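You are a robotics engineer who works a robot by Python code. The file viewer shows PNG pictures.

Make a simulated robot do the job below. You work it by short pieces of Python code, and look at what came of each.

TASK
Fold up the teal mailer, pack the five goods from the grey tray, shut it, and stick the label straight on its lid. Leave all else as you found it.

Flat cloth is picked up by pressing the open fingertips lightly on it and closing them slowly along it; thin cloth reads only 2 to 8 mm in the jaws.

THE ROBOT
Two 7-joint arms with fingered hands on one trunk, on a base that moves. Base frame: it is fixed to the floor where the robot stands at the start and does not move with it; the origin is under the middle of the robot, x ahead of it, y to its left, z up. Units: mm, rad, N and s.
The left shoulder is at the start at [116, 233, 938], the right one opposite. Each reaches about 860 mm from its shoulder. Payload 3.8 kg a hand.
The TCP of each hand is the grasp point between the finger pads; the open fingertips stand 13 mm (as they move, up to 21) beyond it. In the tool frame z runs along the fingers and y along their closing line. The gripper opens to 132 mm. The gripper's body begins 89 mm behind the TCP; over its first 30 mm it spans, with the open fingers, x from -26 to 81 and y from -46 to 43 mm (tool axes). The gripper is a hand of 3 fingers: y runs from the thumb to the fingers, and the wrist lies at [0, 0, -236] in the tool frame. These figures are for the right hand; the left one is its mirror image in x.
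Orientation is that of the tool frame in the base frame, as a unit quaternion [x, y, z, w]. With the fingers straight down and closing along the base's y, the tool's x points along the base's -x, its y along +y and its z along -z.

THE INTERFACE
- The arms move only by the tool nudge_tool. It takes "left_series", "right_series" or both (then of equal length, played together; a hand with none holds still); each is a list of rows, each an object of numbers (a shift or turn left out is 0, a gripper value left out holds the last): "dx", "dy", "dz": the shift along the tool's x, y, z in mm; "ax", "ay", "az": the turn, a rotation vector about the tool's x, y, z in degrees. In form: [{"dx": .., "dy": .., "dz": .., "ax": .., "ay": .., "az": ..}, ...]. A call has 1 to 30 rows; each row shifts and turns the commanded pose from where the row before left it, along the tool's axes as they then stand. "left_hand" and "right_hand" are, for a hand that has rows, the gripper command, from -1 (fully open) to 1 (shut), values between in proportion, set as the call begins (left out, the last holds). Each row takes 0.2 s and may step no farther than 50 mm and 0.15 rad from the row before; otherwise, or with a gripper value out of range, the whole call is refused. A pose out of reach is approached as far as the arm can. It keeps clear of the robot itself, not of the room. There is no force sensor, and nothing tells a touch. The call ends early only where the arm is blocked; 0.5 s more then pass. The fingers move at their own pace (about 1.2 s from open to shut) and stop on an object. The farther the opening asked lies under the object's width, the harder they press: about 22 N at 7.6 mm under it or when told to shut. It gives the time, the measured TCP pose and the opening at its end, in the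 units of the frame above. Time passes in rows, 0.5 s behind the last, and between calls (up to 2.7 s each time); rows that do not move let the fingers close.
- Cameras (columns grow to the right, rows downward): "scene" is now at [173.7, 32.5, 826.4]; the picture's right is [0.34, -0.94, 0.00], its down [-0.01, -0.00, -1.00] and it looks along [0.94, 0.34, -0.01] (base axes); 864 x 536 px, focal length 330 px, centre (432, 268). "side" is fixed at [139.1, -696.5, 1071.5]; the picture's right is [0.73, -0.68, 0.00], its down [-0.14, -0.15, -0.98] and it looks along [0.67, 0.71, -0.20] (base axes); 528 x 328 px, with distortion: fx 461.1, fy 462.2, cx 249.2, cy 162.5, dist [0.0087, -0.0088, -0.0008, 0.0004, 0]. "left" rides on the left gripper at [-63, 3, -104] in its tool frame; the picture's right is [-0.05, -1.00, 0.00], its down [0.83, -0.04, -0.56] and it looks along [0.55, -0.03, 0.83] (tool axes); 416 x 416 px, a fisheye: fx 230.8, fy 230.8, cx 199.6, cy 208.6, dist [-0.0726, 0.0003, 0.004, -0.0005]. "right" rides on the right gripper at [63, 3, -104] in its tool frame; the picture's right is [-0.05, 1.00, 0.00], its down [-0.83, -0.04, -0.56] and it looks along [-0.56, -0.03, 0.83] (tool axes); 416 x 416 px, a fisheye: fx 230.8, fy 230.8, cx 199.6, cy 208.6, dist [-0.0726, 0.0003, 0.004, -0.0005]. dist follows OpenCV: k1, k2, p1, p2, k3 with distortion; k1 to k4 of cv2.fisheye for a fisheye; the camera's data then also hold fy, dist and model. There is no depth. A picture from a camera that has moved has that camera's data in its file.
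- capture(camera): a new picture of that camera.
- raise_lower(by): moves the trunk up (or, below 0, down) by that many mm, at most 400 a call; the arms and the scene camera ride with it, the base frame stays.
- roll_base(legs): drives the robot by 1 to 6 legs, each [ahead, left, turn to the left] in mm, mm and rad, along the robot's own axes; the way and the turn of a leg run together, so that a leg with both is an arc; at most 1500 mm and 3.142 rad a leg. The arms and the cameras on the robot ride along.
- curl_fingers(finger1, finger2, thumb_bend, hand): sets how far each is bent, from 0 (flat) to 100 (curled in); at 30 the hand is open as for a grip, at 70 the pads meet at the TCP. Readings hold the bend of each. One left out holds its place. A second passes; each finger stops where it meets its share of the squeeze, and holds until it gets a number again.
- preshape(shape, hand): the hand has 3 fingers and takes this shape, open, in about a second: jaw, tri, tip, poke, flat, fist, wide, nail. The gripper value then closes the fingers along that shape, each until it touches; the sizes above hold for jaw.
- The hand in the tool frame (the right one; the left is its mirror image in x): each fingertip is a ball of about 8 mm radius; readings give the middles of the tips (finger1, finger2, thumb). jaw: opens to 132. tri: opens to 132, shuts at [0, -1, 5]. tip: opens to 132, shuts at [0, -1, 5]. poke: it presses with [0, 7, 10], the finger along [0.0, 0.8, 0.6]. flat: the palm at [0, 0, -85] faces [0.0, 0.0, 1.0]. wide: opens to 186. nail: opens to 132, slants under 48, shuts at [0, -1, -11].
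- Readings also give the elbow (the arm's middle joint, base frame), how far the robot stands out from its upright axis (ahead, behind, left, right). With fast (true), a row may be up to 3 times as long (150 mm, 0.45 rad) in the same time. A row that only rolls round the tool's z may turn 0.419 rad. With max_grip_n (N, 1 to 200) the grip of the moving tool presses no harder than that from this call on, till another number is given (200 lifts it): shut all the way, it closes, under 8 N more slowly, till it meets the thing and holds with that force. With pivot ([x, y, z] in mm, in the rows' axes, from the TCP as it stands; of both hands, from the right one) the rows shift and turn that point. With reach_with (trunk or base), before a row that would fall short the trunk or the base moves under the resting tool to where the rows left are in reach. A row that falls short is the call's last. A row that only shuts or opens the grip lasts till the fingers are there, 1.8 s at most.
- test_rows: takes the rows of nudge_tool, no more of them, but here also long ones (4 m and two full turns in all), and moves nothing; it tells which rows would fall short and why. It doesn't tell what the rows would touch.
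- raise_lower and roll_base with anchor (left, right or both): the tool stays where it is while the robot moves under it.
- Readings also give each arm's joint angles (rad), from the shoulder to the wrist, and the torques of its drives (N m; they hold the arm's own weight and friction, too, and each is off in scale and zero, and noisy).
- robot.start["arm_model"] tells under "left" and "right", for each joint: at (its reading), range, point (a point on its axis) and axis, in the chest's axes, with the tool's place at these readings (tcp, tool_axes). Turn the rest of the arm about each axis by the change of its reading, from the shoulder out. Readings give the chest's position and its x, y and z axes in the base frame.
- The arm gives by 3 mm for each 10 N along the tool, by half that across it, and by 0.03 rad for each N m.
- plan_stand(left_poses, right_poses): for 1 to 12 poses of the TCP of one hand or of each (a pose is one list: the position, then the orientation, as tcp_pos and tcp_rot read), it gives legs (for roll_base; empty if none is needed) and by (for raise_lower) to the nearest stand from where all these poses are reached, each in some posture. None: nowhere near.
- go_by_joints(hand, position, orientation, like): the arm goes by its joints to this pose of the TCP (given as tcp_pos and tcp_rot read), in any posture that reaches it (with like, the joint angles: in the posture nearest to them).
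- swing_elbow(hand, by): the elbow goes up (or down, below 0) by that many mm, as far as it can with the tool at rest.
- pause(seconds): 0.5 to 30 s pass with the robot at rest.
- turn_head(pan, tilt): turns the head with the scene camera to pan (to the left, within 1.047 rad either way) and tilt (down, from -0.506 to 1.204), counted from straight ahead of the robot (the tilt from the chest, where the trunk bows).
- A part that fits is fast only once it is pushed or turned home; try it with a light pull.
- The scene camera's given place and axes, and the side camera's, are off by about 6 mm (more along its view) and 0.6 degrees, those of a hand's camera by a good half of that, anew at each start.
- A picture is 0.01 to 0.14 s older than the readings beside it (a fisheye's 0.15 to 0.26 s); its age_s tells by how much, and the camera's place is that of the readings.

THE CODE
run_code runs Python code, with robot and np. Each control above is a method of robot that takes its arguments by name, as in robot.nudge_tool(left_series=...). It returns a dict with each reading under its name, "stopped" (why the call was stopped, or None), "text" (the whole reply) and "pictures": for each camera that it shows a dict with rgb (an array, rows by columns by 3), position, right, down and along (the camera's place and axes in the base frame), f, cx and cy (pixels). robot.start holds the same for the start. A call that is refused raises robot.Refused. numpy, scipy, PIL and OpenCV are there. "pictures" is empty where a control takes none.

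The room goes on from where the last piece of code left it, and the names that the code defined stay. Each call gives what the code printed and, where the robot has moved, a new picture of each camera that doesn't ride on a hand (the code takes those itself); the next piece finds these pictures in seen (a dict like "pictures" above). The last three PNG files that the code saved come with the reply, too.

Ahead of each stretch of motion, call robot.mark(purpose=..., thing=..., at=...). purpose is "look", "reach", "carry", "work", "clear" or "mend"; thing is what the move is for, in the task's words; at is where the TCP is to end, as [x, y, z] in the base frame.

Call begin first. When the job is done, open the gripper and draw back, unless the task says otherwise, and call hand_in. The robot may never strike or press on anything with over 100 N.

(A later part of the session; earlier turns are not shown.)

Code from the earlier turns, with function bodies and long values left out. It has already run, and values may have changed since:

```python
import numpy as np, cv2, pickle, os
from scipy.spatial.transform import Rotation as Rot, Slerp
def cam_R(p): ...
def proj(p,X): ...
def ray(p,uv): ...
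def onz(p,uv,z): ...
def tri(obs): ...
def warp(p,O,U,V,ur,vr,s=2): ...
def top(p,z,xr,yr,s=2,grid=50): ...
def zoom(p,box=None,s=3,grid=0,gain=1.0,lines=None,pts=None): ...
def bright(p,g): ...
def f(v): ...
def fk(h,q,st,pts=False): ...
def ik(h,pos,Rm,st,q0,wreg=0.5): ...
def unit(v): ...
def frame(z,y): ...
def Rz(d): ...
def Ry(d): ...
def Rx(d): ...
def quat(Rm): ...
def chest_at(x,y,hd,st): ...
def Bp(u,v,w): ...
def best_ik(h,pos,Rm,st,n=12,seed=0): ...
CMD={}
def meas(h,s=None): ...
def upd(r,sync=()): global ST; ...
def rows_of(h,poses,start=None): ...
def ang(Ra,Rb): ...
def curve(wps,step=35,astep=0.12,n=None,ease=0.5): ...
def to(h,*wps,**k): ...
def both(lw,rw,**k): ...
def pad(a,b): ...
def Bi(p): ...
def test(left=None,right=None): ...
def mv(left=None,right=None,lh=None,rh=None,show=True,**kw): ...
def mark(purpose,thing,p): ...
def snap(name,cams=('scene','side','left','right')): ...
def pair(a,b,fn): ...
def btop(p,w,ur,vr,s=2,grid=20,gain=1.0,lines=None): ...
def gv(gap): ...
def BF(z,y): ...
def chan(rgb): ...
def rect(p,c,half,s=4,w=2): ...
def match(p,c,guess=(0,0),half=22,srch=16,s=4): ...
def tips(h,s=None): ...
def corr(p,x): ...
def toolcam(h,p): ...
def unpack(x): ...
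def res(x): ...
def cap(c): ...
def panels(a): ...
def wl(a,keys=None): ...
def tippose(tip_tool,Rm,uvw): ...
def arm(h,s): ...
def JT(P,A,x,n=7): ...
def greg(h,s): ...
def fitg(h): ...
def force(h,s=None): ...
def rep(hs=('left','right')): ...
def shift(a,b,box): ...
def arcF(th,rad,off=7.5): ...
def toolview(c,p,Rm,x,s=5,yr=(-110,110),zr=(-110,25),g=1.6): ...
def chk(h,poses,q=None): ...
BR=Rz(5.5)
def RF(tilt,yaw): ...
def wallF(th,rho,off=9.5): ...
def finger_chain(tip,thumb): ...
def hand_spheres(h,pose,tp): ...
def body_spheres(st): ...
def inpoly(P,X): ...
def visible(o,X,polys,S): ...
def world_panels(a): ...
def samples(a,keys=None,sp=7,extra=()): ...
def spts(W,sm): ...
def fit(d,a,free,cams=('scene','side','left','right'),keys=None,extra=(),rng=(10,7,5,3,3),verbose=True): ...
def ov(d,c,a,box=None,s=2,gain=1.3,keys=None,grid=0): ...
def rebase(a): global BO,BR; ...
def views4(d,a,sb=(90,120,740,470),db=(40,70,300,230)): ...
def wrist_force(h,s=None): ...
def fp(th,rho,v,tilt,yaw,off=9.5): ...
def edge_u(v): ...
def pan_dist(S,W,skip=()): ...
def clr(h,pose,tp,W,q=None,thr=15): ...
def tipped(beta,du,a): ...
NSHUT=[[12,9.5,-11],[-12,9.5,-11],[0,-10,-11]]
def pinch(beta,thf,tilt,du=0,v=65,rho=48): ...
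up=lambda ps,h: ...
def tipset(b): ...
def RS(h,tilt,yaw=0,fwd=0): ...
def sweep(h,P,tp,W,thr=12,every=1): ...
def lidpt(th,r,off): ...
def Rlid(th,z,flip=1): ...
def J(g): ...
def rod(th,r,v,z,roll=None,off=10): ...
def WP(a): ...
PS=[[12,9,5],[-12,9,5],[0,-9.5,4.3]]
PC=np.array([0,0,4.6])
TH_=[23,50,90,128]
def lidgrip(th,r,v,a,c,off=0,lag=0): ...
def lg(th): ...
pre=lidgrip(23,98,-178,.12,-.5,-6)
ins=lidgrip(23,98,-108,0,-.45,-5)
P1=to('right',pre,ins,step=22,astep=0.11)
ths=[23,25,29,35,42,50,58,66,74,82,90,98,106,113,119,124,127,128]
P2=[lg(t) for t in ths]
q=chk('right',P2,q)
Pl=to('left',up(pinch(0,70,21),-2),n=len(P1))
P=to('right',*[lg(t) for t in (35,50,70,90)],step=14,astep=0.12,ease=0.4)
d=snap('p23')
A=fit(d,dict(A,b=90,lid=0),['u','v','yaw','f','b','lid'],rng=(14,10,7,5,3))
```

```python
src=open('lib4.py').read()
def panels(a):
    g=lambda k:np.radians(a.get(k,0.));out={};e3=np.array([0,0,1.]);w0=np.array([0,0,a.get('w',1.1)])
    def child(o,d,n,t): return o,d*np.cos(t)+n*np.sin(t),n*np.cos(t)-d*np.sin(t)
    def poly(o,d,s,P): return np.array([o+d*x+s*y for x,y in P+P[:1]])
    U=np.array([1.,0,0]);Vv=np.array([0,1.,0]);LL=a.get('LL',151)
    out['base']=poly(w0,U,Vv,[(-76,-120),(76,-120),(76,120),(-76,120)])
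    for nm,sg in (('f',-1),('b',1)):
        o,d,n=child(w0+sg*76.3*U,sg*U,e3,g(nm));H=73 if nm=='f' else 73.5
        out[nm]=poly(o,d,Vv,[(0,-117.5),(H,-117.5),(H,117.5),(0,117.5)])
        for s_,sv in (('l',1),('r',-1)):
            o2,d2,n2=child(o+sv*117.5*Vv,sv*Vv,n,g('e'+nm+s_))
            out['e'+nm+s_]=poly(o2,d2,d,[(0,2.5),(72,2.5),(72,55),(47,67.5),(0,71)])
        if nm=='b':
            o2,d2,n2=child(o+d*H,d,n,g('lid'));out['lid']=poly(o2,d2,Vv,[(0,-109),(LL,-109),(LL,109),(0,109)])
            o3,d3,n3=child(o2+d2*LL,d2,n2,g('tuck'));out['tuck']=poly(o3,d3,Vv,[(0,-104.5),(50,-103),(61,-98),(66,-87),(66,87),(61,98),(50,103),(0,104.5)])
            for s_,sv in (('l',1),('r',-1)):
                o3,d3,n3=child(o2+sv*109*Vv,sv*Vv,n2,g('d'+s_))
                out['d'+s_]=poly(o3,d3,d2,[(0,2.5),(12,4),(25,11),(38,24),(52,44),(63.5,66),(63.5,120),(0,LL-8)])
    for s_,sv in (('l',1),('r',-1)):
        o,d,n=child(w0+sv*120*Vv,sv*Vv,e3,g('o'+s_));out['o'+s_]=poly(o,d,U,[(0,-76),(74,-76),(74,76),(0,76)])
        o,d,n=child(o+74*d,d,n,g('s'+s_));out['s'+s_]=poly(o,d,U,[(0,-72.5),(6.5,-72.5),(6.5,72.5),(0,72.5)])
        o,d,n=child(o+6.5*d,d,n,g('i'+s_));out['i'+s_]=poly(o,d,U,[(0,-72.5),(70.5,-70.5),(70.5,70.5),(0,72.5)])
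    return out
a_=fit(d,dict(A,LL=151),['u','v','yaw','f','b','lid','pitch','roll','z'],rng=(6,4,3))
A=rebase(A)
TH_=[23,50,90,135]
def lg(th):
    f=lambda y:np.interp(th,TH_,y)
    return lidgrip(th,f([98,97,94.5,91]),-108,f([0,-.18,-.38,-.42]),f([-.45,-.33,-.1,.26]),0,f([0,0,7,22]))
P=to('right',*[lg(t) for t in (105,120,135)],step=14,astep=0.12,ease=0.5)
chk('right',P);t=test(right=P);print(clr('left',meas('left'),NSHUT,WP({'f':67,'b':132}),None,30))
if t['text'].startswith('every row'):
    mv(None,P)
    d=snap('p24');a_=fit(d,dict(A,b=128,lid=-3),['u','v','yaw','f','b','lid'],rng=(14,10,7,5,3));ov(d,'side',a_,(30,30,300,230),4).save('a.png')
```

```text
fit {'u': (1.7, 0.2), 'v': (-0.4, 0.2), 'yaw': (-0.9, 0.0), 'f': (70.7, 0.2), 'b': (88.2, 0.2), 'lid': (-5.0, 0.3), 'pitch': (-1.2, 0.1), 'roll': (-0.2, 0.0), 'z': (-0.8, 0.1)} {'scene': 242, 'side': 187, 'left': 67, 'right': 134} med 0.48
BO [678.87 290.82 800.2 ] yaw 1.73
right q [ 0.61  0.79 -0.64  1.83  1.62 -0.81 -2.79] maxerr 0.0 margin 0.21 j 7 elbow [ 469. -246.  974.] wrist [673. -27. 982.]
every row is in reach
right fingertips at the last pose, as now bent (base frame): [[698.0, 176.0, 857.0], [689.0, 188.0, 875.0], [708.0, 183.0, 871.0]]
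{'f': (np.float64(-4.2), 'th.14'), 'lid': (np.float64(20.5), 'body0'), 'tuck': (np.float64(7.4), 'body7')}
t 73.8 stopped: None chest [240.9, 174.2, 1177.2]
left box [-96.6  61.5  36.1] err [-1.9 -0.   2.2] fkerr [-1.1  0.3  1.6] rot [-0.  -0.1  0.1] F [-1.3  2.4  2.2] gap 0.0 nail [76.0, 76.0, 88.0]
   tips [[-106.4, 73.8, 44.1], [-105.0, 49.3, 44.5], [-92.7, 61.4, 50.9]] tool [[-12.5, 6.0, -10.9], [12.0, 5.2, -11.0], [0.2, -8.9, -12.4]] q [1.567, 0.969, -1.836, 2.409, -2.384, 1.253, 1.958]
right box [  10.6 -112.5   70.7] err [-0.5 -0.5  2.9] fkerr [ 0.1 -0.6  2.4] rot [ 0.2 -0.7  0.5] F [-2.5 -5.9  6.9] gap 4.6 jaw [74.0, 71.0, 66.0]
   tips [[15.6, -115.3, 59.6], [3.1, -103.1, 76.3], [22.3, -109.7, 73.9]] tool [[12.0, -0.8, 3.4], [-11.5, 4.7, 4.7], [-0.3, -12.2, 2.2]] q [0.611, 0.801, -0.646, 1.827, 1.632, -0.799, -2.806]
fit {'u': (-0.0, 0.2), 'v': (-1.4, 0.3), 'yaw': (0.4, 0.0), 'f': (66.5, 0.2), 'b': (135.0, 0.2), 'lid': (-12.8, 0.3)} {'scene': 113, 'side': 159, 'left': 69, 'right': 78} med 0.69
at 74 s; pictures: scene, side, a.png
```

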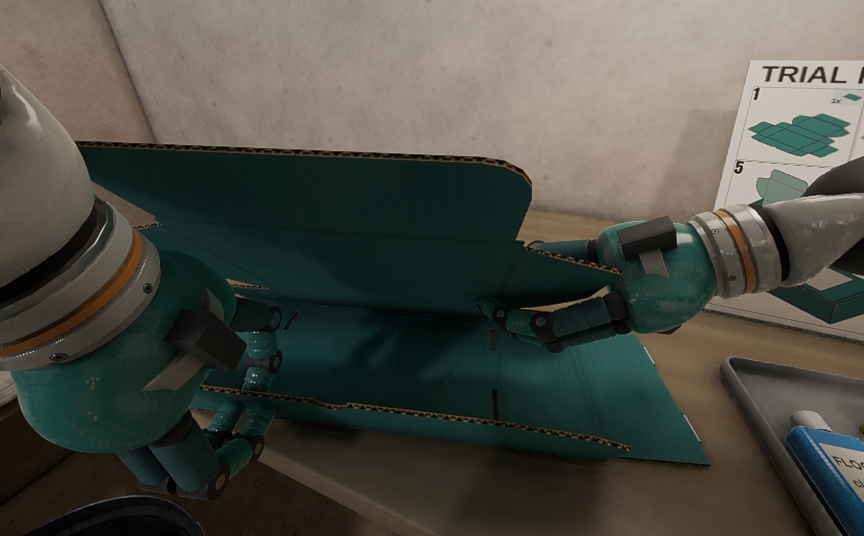

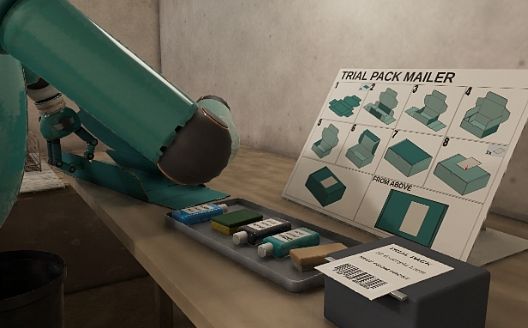

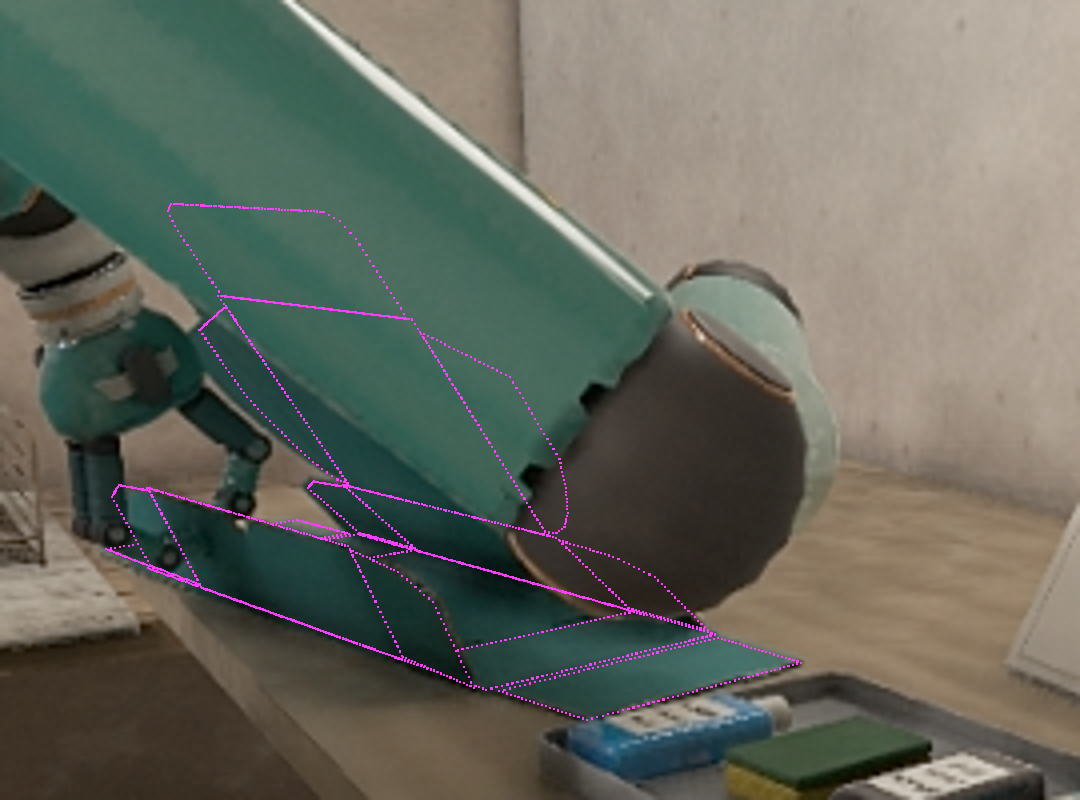

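```python
A=rebase(a_)
def lg2(th):
    f=lambda y:np.interp(th,TH_,y)
    return lidgrip(th,f([98,97,95,91]),-108,f([0,-.18,-.38,-.42]),f([-.45,-.33,-.1,.26]),0,f([0,0,7,22]))
P=to('right',*[lg2(t) for t in (120,100,80,66)],step=18,astep=0.135,ease=0.3)
mark('work','teal mailer back wall and lid',P[-1][0]);mv(None,P,show=False)
P=[CMD['right']]*2+to('right',lidgrip(62,92,-190,-.35,-.3),step=25)
mark('clear','teal mailer lid',P[-1][0]);mv(None,P,rh=gv(44),max_grip_n=200)
d=snap('p25');A=fit(d,dict(A,b=62,lid=-2),['u','v','yaw','f','b','lid'],rng=(20,14,10,7,5,3));views4(d,A,(100,0,800,480),(30,30,300,230))
```

```text
BO [678.9  289.44 800.2 ] yaw 2.13
t 78.8 stopped: None chest [241.2, 174.8, 1177.8]
left box [-95.4  63.3  34.3] err [-1.2 -0.3  0.4] fkerr [-1.9 -0.2  1.3] rot [-0.1 -0.4  0. ] F [ 1.3 -0.4  1.2] gap 0.0 nail [76.0, 76.0, 88.0]
   tips [[-104.0, 75.2, 43.3], [-104.0, 51.1, 42.7], [-91.6, 63.2, 49.1]] tool [[-12.1, 4.5, -11.4], [12.0, 5.2, -11.0], [0.2, -8.9, -12.4]] q [1.567, 0.965, -1.836, 2.409, -2.384, 1.255, 1.958]
right box [ 119.1 -194.7   85.3] err [ 0.4 -0.6  0.8] fkerr [ 0.2 -0.1 -0. ] rot [ 0.3 -0.3 -0.2] F [ 0.1 -1.4 -2. ] gap 43.0 jaw [57.0, 57.0, 57.0]
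   tips [[88.5, -186.5, 83.4], [98.0, -177.5, 103.3], [148.1, -200.1, 73.3]] tool [[11.9, 29.0, 4.9], [-11.9, 30.0, 5.1], [-0.7, -31.6, 3.6]] q [0.791, 0.798, -0.565, 1.318, 2.011, -1.058, -2.457]
fit {'u': (-0.7, 0.2), 'v': (-0.4, 0.2), 'yaw': (-0.3, 0.0), 'f': (65.9, 0.2), 'b': (54.0, 0.3), 'lid': (-4.1, 0.4)} {'scene': 263, 'side': 196, 'left': 76, 'right': 204} med 0.56
at 79 s; pictures: scene, side, a.png, b.png, c.png
```

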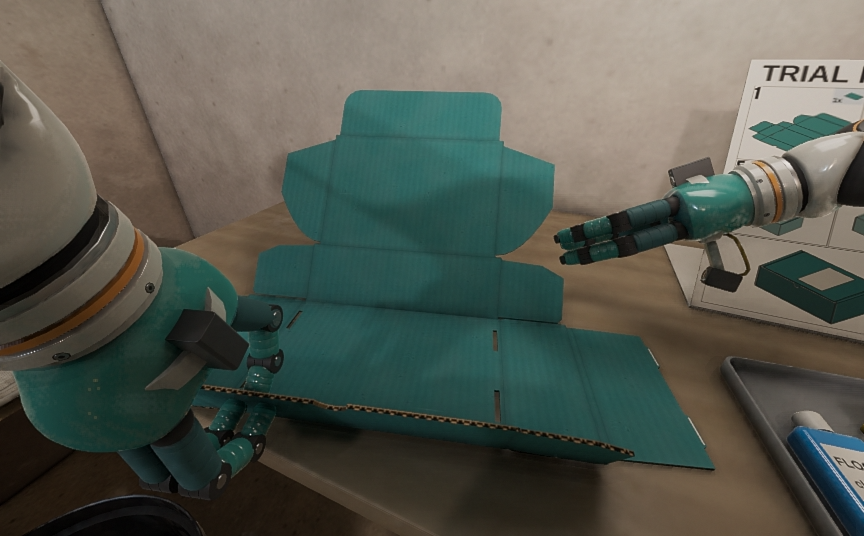

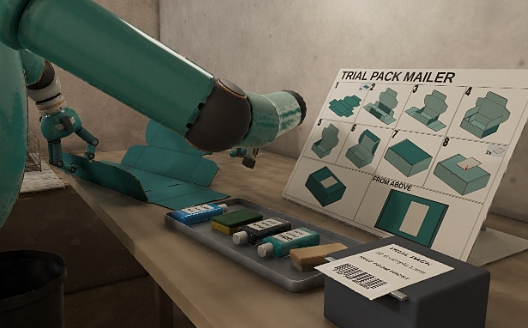

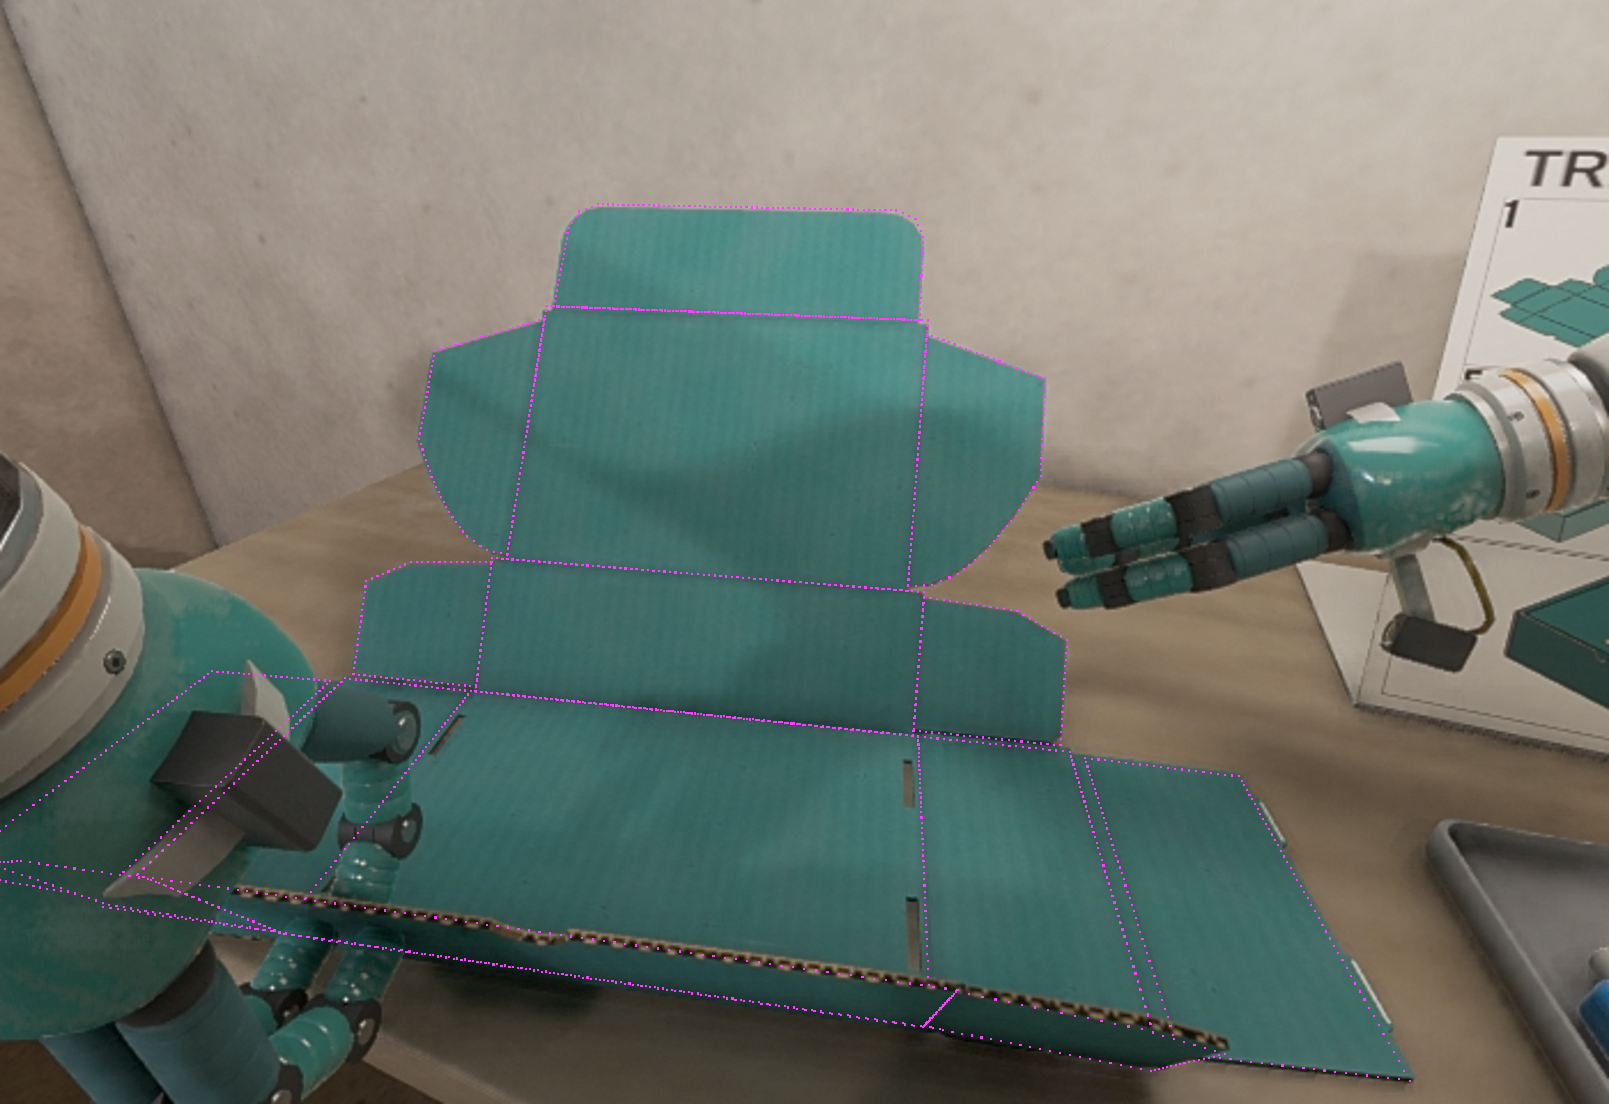

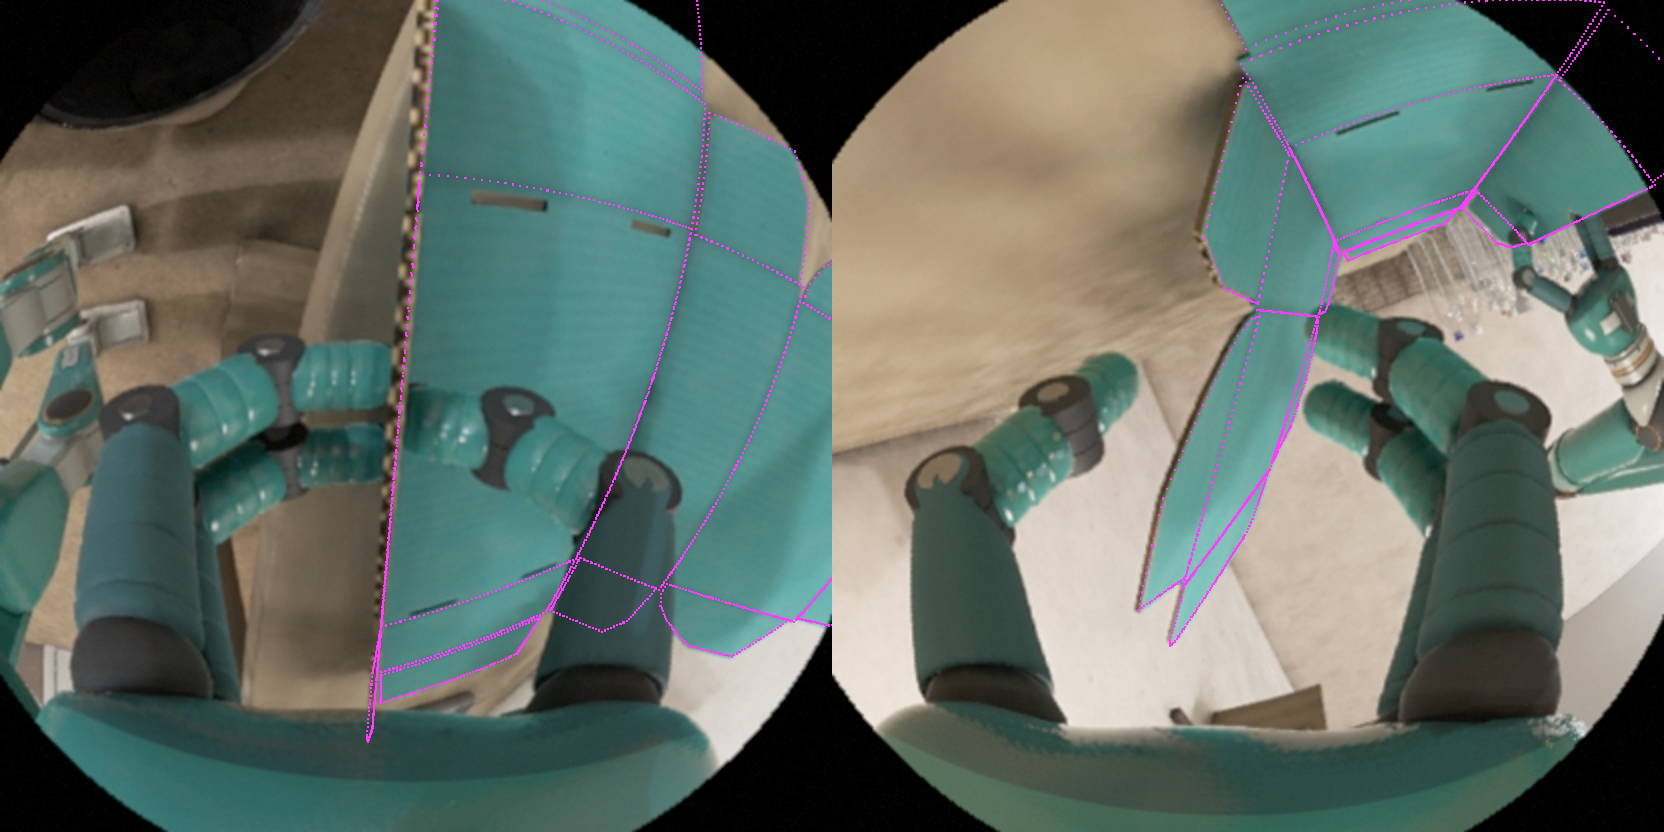

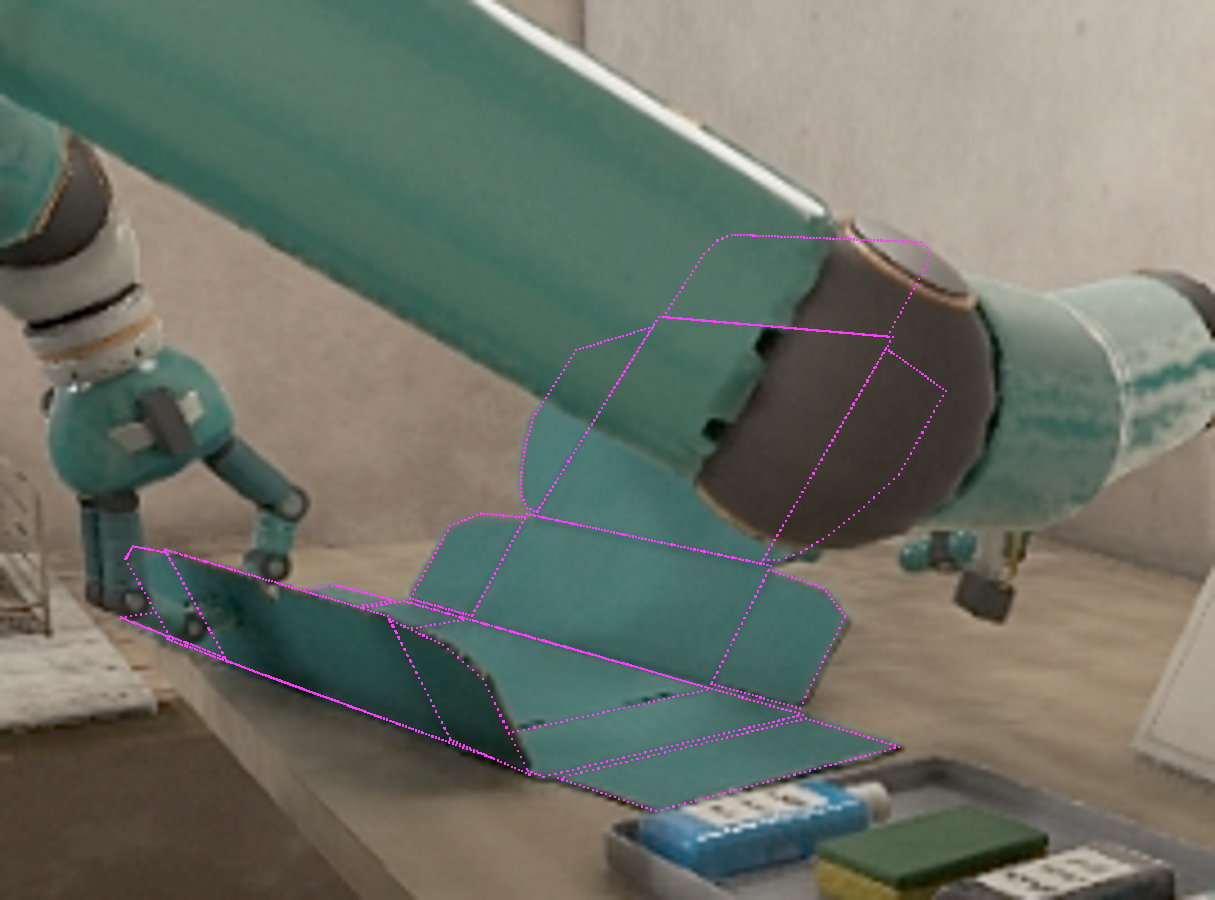

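```python
A=rebase(A)
def earpt(wall,sv,th,phi,rad=52,rho=30,off=9.6):
    sg=-1 if wall=='f' else 1;t=np.radians(th);p=np.radians(phi)
    dd=np.array([sg*np.cos(t),0,np.sin(t)]);n=np.array([-sg*np.sin(t),0,np.cos(t)]);V=np.array([0,sv,0.])
    e=V*np.cos(p)+n*np.sin(p);ne=n*np.cos(p)-V*np.sin(p)
    return np.array([sg*76.3,sv*117.5,1.1])+rho*dd+rad*e-off*ne
def RY(h,gam,roll=0,yaw=0):
    """pointing inward, gam below level; fingers toward the robot; roll lifts the finger side"""
    s=1 if h=='right' else -1;g_=np.radians(gam)
    return BR@Rz(s*yaw)@frame((0,s*np.cos(g_),-np.sin(g_)),(-1,0,0))@Rz(-s*roll)
print((BR.T@RY('right',42,25)).round(2))
G=44;TB=J(G)[2]
def eb(phi,th,rad=52,off=9.6): return tippose(TB,RY('right',42,np.interp(phi,[0,90],[28,10])),earpt('b',-1,th,phi,rad,30,off))
steps=[(0,54,86,16),(0,54,56,13),(15,58,54,9.6),(45,60,52,9.6),(75,57,52,9.6),(105,53,51,9.6),(133,49,50,10)]
Wb=[eb(*s) for s in steps]
q=np.array(ST['right_joint angles'])
for s,ps in zip(steps,Wb):
    q,e=ik('right',ps[0],ps[1],ST,q);print(s[0],Bi(ps[0]).round(),round(e,1),q,{k:(float(v[0]),v[1]) for k,v in clr('right',ps,J(G),WP(dict(A,b=s[1],ebr=s[0])),q,12).items()})
FM=np.array(J(G)[0])
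def ef(phi,th,rad=52,off=9.6): return tippose(FM,RY('right',44,np.interp(phi,[0,90],[-4,6]),np.interp(phi,[0,90],[-8,0])),earpt('f',-1,th,phi,rad,22,off))
stepf=[(0,66,92,18),(0,66,58,14),(15,66,55,9.6),(45,66,53,9.6),(75,66,52,9.6),(105,66,51,9.6),(133,66,50,10)]
Wf=[ef(*s) for s in stepf]
for s,ps in zip(stepf,Wf):
    q,e=ik('right',ps[0],ps[1],ST,q);print(s[0],Bi(ps[0]).round(),round(e,1),q,{k:(float(v[0]),v[1]) for k,v in clr('right',ps,J(G),WP(dict(A,ebr=67,efr=s[0])),q,12).items()})
```

```text
BO [678.21 288.97 800.2 ] yaw 1.8
[[ 0.42 -0.91  0.  ]
 [-0.61 -0.28  0.74]
 [-0.67 -0.31 -0.67]]
0 [  80. -216.    8.] 32.4 [ 0.73  0.83 -0.62  1.55  1.57 -1.1  -3.  ] {'ebr': (11.5, 'th.14'), 'or': (11.5, 'f2.14'), 'sr': (5.0, 'f2.14'), 'ir': (-9.2, 'f1.8'), 'table': (-22.0, 'f1.14')}
0 [  77. -186.   10.] 24.5 [ 0.76  0.79 -0.66  1.53  1.57 -1.08 -3.  ] {'ebr': (-1.3, 'th.8'), 'or': (-7.0, 'f2.14'), 'sr': (-3.1, 'f2.13'), 'ir': (-10.5, 'f1.8'), 'table': (-20.2, 'f1.14')}
15 [  60. -184.   22.] 11.3 [ 0.7   0.76 -0.56  1.56  1.57 -1.16 -3.  ] {'ebr': (-0.2, 'th.14'), 'or': (-7.5, 'f1.14'), 'sr': (-9.5, 'f1.14'), 'ir': (-7.2, 'f1.13'), 'table': (-7.0, 'f1.14')}
45 [  36. -171.   38.] 0.0 [ 0.67  0.78 -0.55  1.64  1.59 -1.16 -2.89] {'ebr': (-0.2, 'th.14'), 'or': (7.6, 'f1.14'), 'sr': (11.6, 'f1.14'), 'table': (10.1, 'f1.14')}
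75 [  23. -148.   50.] 0.0 [ 0.68  0.76 -0.57  1.73  1.54 -1.14 -2.68] {'ebr': (-0.1, 'th.14')}
105 [  23. -120.   55.] 0.0 [ 0.72  0.72 -0.6   1.73  1.49 -1.13 -2.56] {'ebr': (-0.2, 'th.14')}
133 [ 33. -98.  51.] 0.0 [ 0.77  0.66 -0.63  1.67  1.46 -1.13 -2.55] {'ebr': (0.3, 'th.14')}
0 [ -70. -211.   24.] 0.0 [ 0.29  0.93 -0.44  2.1   1.39 -1.03 -2.22] {'efr': (-1.5, 'f2.14'), 'ir': (9.0, 'th.14'), 'tray': (-0.7, 'body10'), 'table': (5.6, 'f1.14')}
0 [ -67. -177.   26.] 0.0 [ 0.36  0.86 -0.5   2.1   1.29 -1.05 -2.13] {'efr': (-6.4, 'f2.14'), 'or': (10.6, 'th.14'), 'tray': (8.1, 'body10'), 'table': (7.2, 'f1.14')}
15 [ -50. -173.   34.] 0.0 [ 0.42  0.85 -0.5   2.05  1.34 -1.08 -2.18] {'efr': (-9.4, 'f2.12')}
45 [ -27. -159.   46.] 0.0 [ 0.53  0.81 -0.52  1.97  1.39 -1.13 -2.28] {'efr': (-8.7, 'f2.12')}
75 [ -12. -135.   54.] 0.0 [ 0.62  0.76 -0.56  1.89  1.41 -1.16 -2.35] {'efr': (-9.2, 'f2.12'), 'ebr': (-0.2, 'th.9')}
105 [  -9. -107.   57.] 0.0 [ 0.68  0.7  -0.6   1.86  1.38 -1.17 -2.36] {'efr': (-8.5, 'f2.12'), 'ebr': (4.7, 'th.4')}
133 [-17. -84.  53.] 0.0 [ 0.69  0.65 -0.63  1.87  1.32 -1.16 -2.31] {'efr': (-8.7, 'f2.14')}
at 79 s; pictures: none, as the robot has not moved
```

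```python
def RY(h,gam,roll=0,yaw=0):
    """pointing inward, gam below level; fingers toward the robot; roll lifts the finger side; yaw>0 takes the wrist away from the robot"""
    s=1 if h=='right' else -1;g_=np.radians(gam)
    return BR@Rz(s*yaw)@frame((0,s*np.cos(g_),-np.sin(g_)),(-1,0,0))@Rz(s*roll)
def eb(phi,th,rad=52,off=9.6): return tippose(TB,RY('right',40,np.interp(phi,[0,90],[25,8]),np.interp(phi,[0,60],[4,0])),earpt('b',-1,th,phi,rad,31,off))
steps=[(0,54,86,17),(0,54,57,14),(15,58,55,9.6),(45,60,53,9.6),(75,57,52,9.6),(105,53,51,9.6),(133,49,50,10)]
Wb=[eb(*s) for s in steps]
q=np.array(ST['right_joint angles'])
for s,ps in zip(steps,Wb):
    q,e=ik('right',ps[0],ps[1],ST,q);print(s[0],Bi(ps[0]).round(),round(e,1),q,{k:(float(v[0]),v[1]) for k,v in clr('right',ps,J(G),WP(dict(A,b=s[1],ebr=s[0])),q,12).items()})
F2=np.array(J(G)[1])
def ef(phi,th,rad=52,off=9.6): return tippose(F2,RY('right',45,np.interp(phi,[0,90],[-14,-8]),np.interp(phi,[0,90],[-12,-14])),earpt('f',-1,th,phi,rad,46,off))
stepf=[(0,66,90,20),(0,66,56,17),(15,66,53,9.6),(45,66,50,9.6),(75,66,48,9.6),(105,66,47,9.6),(133,66,47,10)]
Wf=[ef(*s) for s in stepf]
for s,ps in zip(stepf,Wf):
    q,e=ik('right',ps[0],ps[1],ST,q);print(s[0],Bi(ps[0]).round(),round(e,1),q,{k:(float(v[0]),v[1]) for k,v in clr('right',ps,J(G),WP(dict(A,ebr=67,efr=s[0])),q,12).items()})
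```

```text
0 [  80. -200.   29.] 0.0 [ 0.84  0.82 -0.71  1.34  1.88 -1.15 -2.43] {'table': (7.9, 'th.14')}
0 [  78. -171.   31.] 0.0 [ 0.86  0.79 -0.73  1.37  1.84 -1.12 -2.37] {'ebr': (4.3, 'th.14'), 'table': (9.7, 'th.14')}
15 [  60. -171.   42.] 0.0 [ 0.82  0.84 -0.73  1.49  1.82 -1.08 -2.33] {'ebr': (-0.1, 'th.14')}
45 [  36. -160.   53.] 0.0 [ 0.78  0.88 -0.72  1.66  1.75 -1.01 -2.29] {'ebr': (-0.1, 'th.14')}
75 [  23. -140.   60.] 0.0 [ 0.78  0.87 -0.74  1.74  1.68 -0.98 -2.27] {'ebr': (-0.1, 'th.14')}
105 [  23. -114.   63.] 0.0 [ 0.82  0.82 -0.77  1.73  1.63 -0.96 -2.26] {'ebr': (-0.2, 'th.14')}
133 [ 33. -91.  59.] 0.0 [ 0.86  0.76 -0.8   1.67  1.61 -0.96 -2.24] {'ebr': (0.3, 'th.14')}
0 [ -83. -221.   36.] 0.0 [ 0.42  1.21 -0.7   2.21  1.39 -0.72 -2.33] {'table': (10.2, 'f1.14')}
0 [ -80. -187.   37.] 0.0 [ 0.48  1.11 -0.73  2.22  1.26 -0.79 -2.2 ] {'efr': (7.2, 'f2.14'), 'table': (11.4, 'f1.14')}
15 [ -61. -185.   45.] 0.0 [ 0.52  1.09 -0.72  2.18  1.3  -0.81 -2.19] {'efr': (-0.2, 'f2.14')}
45 [ -39. -174.   54.] 0.0 [ 0.59  1.05 -0.72  2.13  1.31 -0.85 -2.14] {'efr': (-0.2, 'f2.14')}
75 [ -26. -155.   59.] 0.0 [ 0.64  0.99 -0.73  2.1   1.27 -0.89 -2.05] {'efr': (-0.2, 'f2.14')}
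105 [ -23. -131.   61.] 0.0 [ 0.68  0.92 -0.76  2.08  1.2  -0.92 -1.96] {'efr': (-0.1, 'f2.14')}
133 [ -29. -109.   58.] 0.0 [ 0.7   0.86 -0.78  2.09  1.13 -0.95 -1.9 ] {'efr': (0.3, 'f2.14')}
at 79 s; pictures: none, as the robot has not moved
```

```python
P1=to('right',(Bp(100,-210,55),Slerp([0,1],Rot.from_matrix([CMD['right'][1],Wb[0][1]]))(0.6).as_matrix()),Wb[0],Wb[1],step=18,ease=0.3)
sweep('right',P1,J(G),WP(A),10)
P2=curve(Wb[1:],step=14,ease=0.4)
pl=(CMD['left'][0]+BR@np.array([0.9,0,-2.2]),CMD['left'][1])
mark('reach','teal mailer right back ear',P1[-1][0]);mv([pl],P1,show=False)
mark('work','teal mailer right back ear',P2[-1][0]);mv(None,P2)
d=snap('p26');a_=fit(d,dict(A,ebr=125,b=50),['u','v','yaw','f','b','ebr'],rng=(14,10,7,5,3));views4(d,a_,(100,0,800,480),(30,30,300,230))
```

```text
right {'table': (7.9, 'th.14', 4), 'ebr': (4.2, 'th.14', 6)} q [ 0.86  0.79 -0.74  1.37  1.84 -1.12 -2.37]
t 84.1 stopped: None chest [241.8, 174.6, 1176.6]
left box [-94.4  63.1  34.1] err [-1.4 -0.4  2.4] fkerr [-1.6 -1.1  2.9] rot [-0.2 -0.3  0.1] F [-0.9  0.3  5.3] gap 0.0 nail [76.0, 76.0, 88.0]
   tips [[-104.2, 74.7, 42.8], [-102.9, 50.9, 42.5], [-90.6, 63.1, 48.9]] tool [[-11.8, 5.7, -11.6], [12.0, 5.2, -11.0], [0.2, -8.9, -12.4]] q [1.569, 0.965, -1.833, 2.409, -2.384, 1.257, 1.958]
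right box [ 34.1 -90.5  58.1] err [ 0.6  0.8 -1. ] fkerr [ 0.3  0.9 -0.9] rot [0.3 0.2 0. ] F [-0.7 -2.7 -0.3] gap 41.8 jaw [57.0, 57.0, 58.0]
   tips [[3.7, -91.7, 49.1], [6.0, -76.4, 67.2], [64.1, -90.5, 52.3]] tool [[11.9, 29.0, 4.9], [-11.9, 30.0, 5.1], [0.2, -30.4, 3.6]] q [0.859, 0.756, -0.791, 1.67, 1.609, -0.962, -2.246]
fit {'u': (1.4, 0.1), 'v': (0.3, 0.2), 'yaw': (0.6, 0.0), 'f': (66.0, 0.2), 'b': (51.4, 0.1), 'ebr': (133.8, 0.4)} {'scene': 235, 'side': 199, 'left': 89, 'right': 123} med 0.54
at 84 s; pictures: scene, side, a.png, b.png, c.png
```

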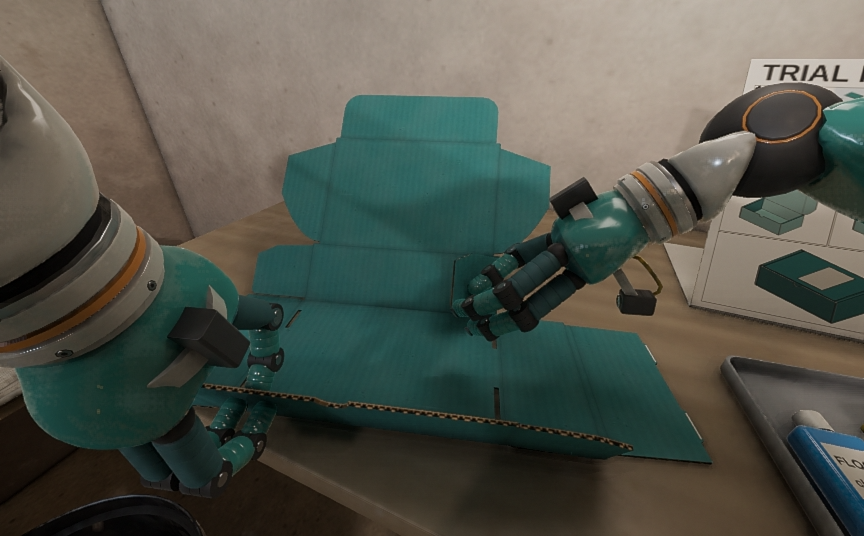

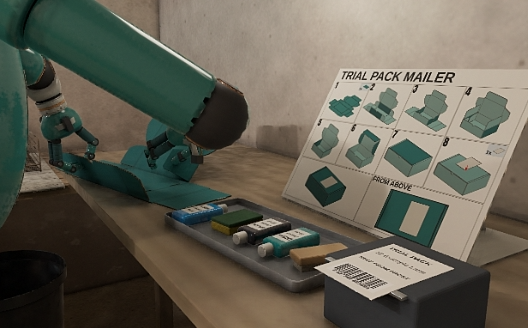

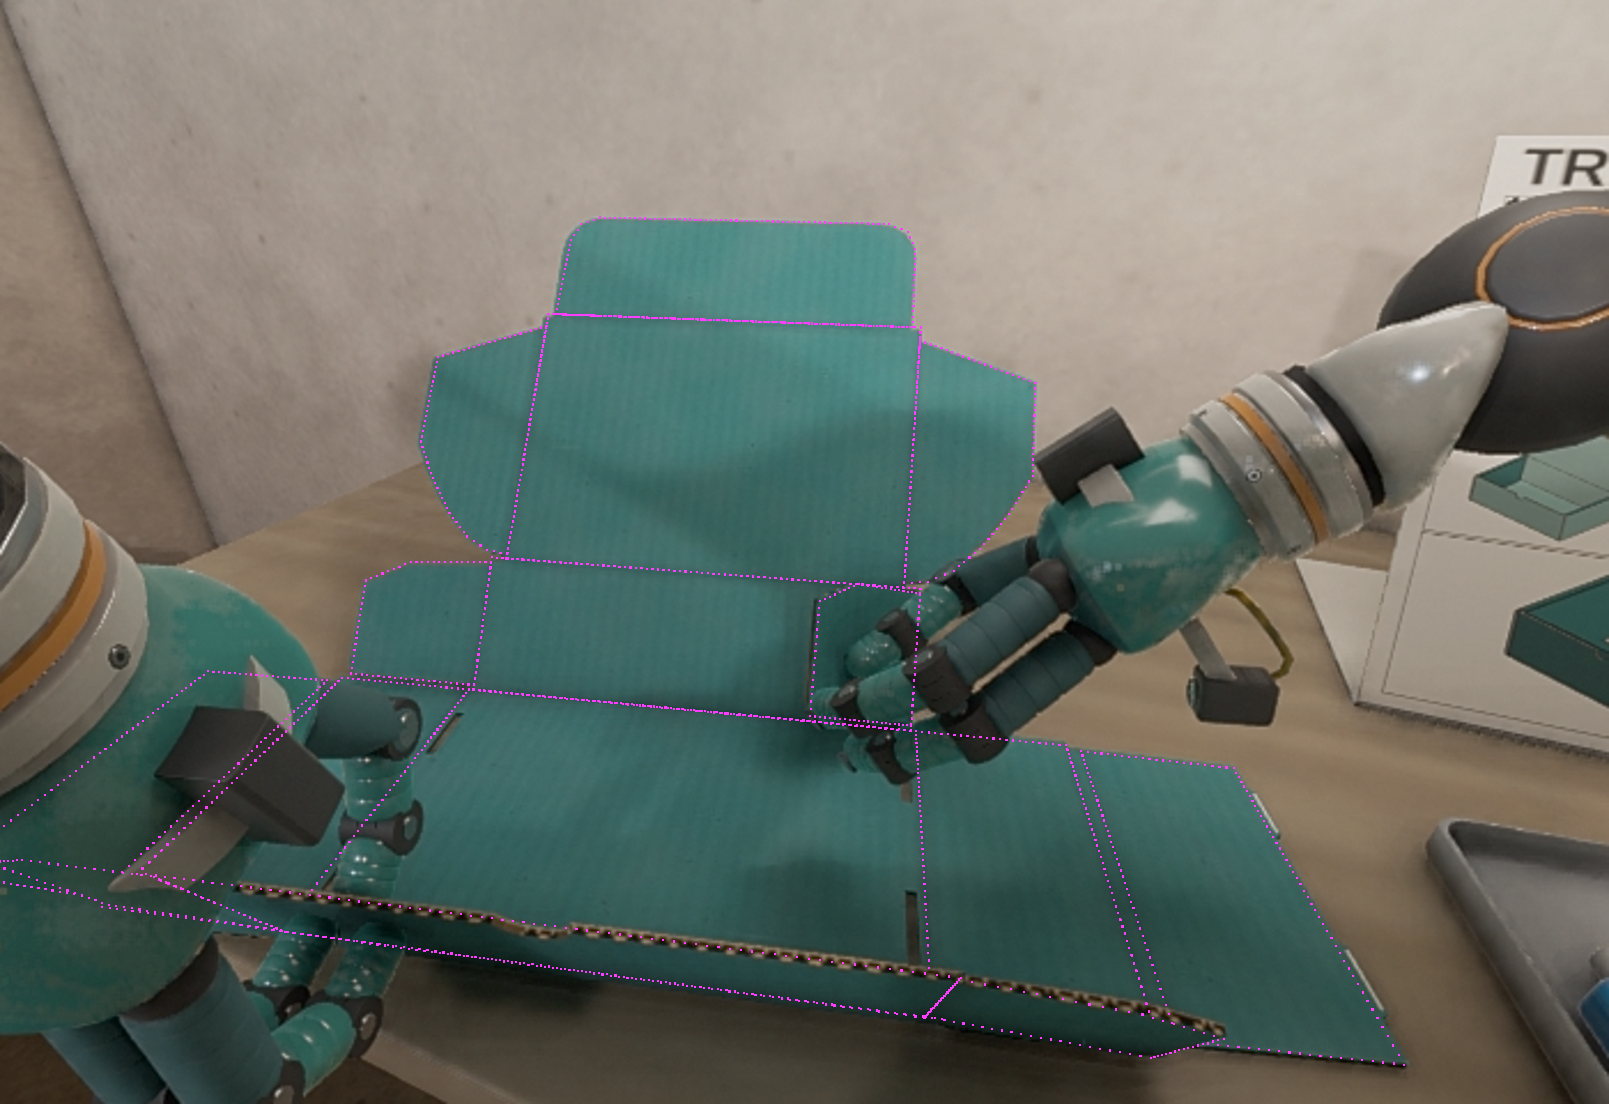

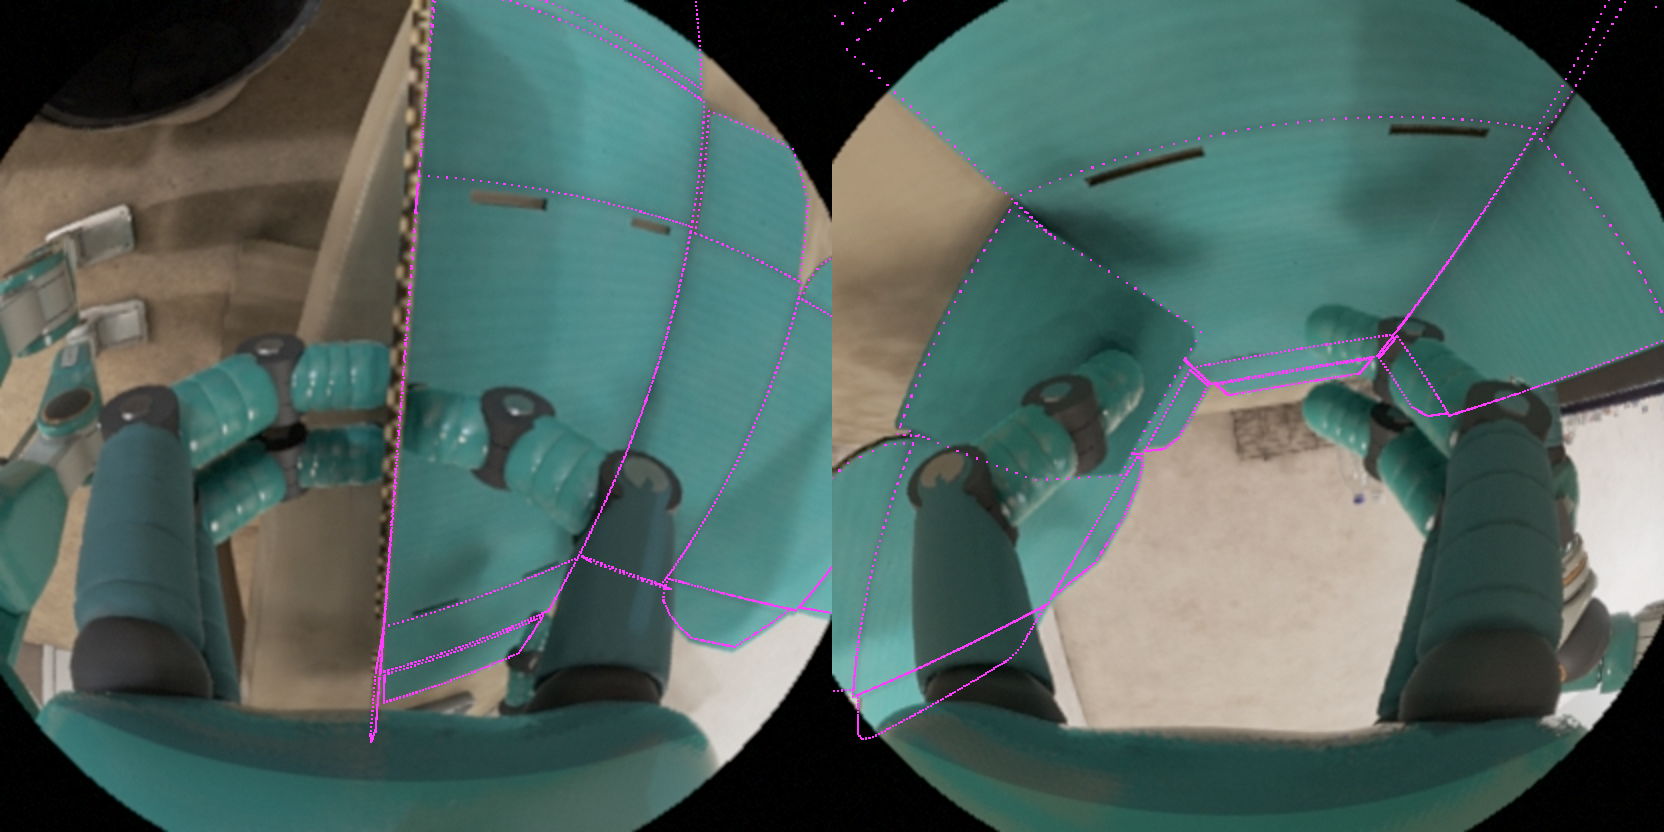

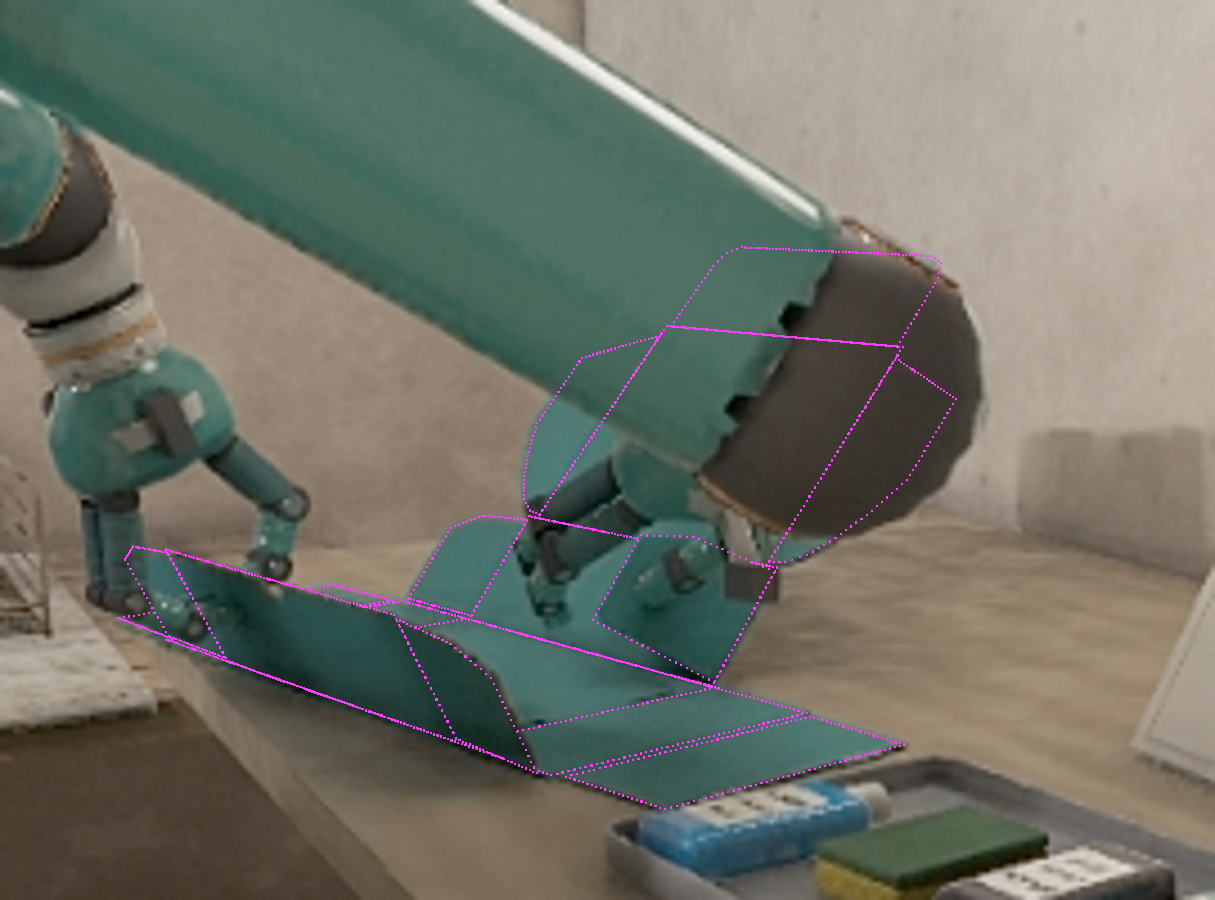

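```python
A=rebase(a_)
Wf=[ef(*s) for s in stepf]
mid=(Bp(-25,-215,50),Slerp([0,1],Rot.from_matrix([CMD['right'][1],Wf[0][1]]))(0.6).as_matrix())
P1=to('right',eb(100,54,54,11),eb(68,54,60,14),mid,Wf[0],Wf[1],step=22,ease=0.3)
sweep('right',P1[4:],J(G),WP(dict(A,b=54,ebr=67)),10)
P2=curve(Wf[1:],step=14,ease=0.4)
mark('reach','teal mailer right front ear',P1[-1][0]);mv(None,P1,show=False)
d=snap('p27');A=fit(d,dict(A,ebr=67,b=54),['u','v','yaw','f','b','ebr'],rng=(14,10,7,5,3));ov(d,'scene',A,(400,150,800,480),3).save('d.png')
mark('work','teal mailer right front ear',P2[-1][0]);mv(None,P2)
d=snap('p28');a_=fit(d,dict(A,efr=128),['u','v','yaw','f','b','ebr','efr'],rng=(14,10,7,5,3));ov(d,'scene',a_,(300,150,800,480),3).save('a.png');pair(ov(d,'left',a_),ov(d,'right',a_),'b.png')
```

```text
BO [679.61 289.33 800.2 ] yaw 2.44
right {'efr': (4.7, 'f2.14', 8)} q [ 0.46  1.08 -0.69  2.21  1.28 -0.83 -2.24]
fit {'u': (0.0, 0.1), 'v': (-0.2, 0.2), 'yaw': (0.1, 0.0), 'f': (65.9, 0.2), 'b': (50.2, 0.1), 'ebr': (68.1, 0.4)} {'scene': 251, 'side': 140, 'left': 81, 'right': 171} med 0.46
t 89.8 stopped: None chest [241.6, 174.6, 1176.9]
left box [-94.4  63.3  34.6] err [-0.7 -0.9  2.9] fkerr [-1.3 -0.3  2.6] rot [-0.1 -0.4  0.2] F [-0.6  0.8  4. ] gap 0.0 nail [76.0, 76.0, 89.0]
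   tips [[-104.1, 75.0, 43.3], [-103.1, 51.2, 43.0], [-90.6, 63.2, 49.4]] tool [[-11.8, 5.7, -11.6], [12.0, 5.2, -11.0], [0.2, -8.9, -12.4]] q [1.566, 0.965, -1.834, 2.407, -2.386, 1.257, 1.96]
right box [ -28.  -109.5   57.3] err [ 0.6 -0.4 -0.7] fkerr [-0.2 -0.4 -0.8] rot [-0.2  0.   0.1] F [-0.4 -4.1  0.4] gap 42.7 jaw [57.0, 57.0, 57.0]
   tips [[-56.1, -110.6, 42.7], [-55.8, -93.7, 59.3], [2.6, -110.2, 57.9]] tool [[11.9, 29.0, 4.9], [-11.8, 29.4, 4.7], [-0.9, -30.3, 4.3]] q [0.707, 0.855, -0.782, 2.073, 1.15, -0.953, -1.929]
fit {'u': (-0.1, 0.2), 'v': (0.3, 0.2), 'yaw': (1.4, 0.0), 'f': (66.8, 0.1), 'b': (49.6, 0.1), 'ebr': (65.4, 0.3), 'efr': (137.3, 0.4)} {'scene': 223, 'side': 160, 'left': 90, 'right': 132} med 0.48
at 90 s; pictures: scene, side, d.png, a.png, b.png
```

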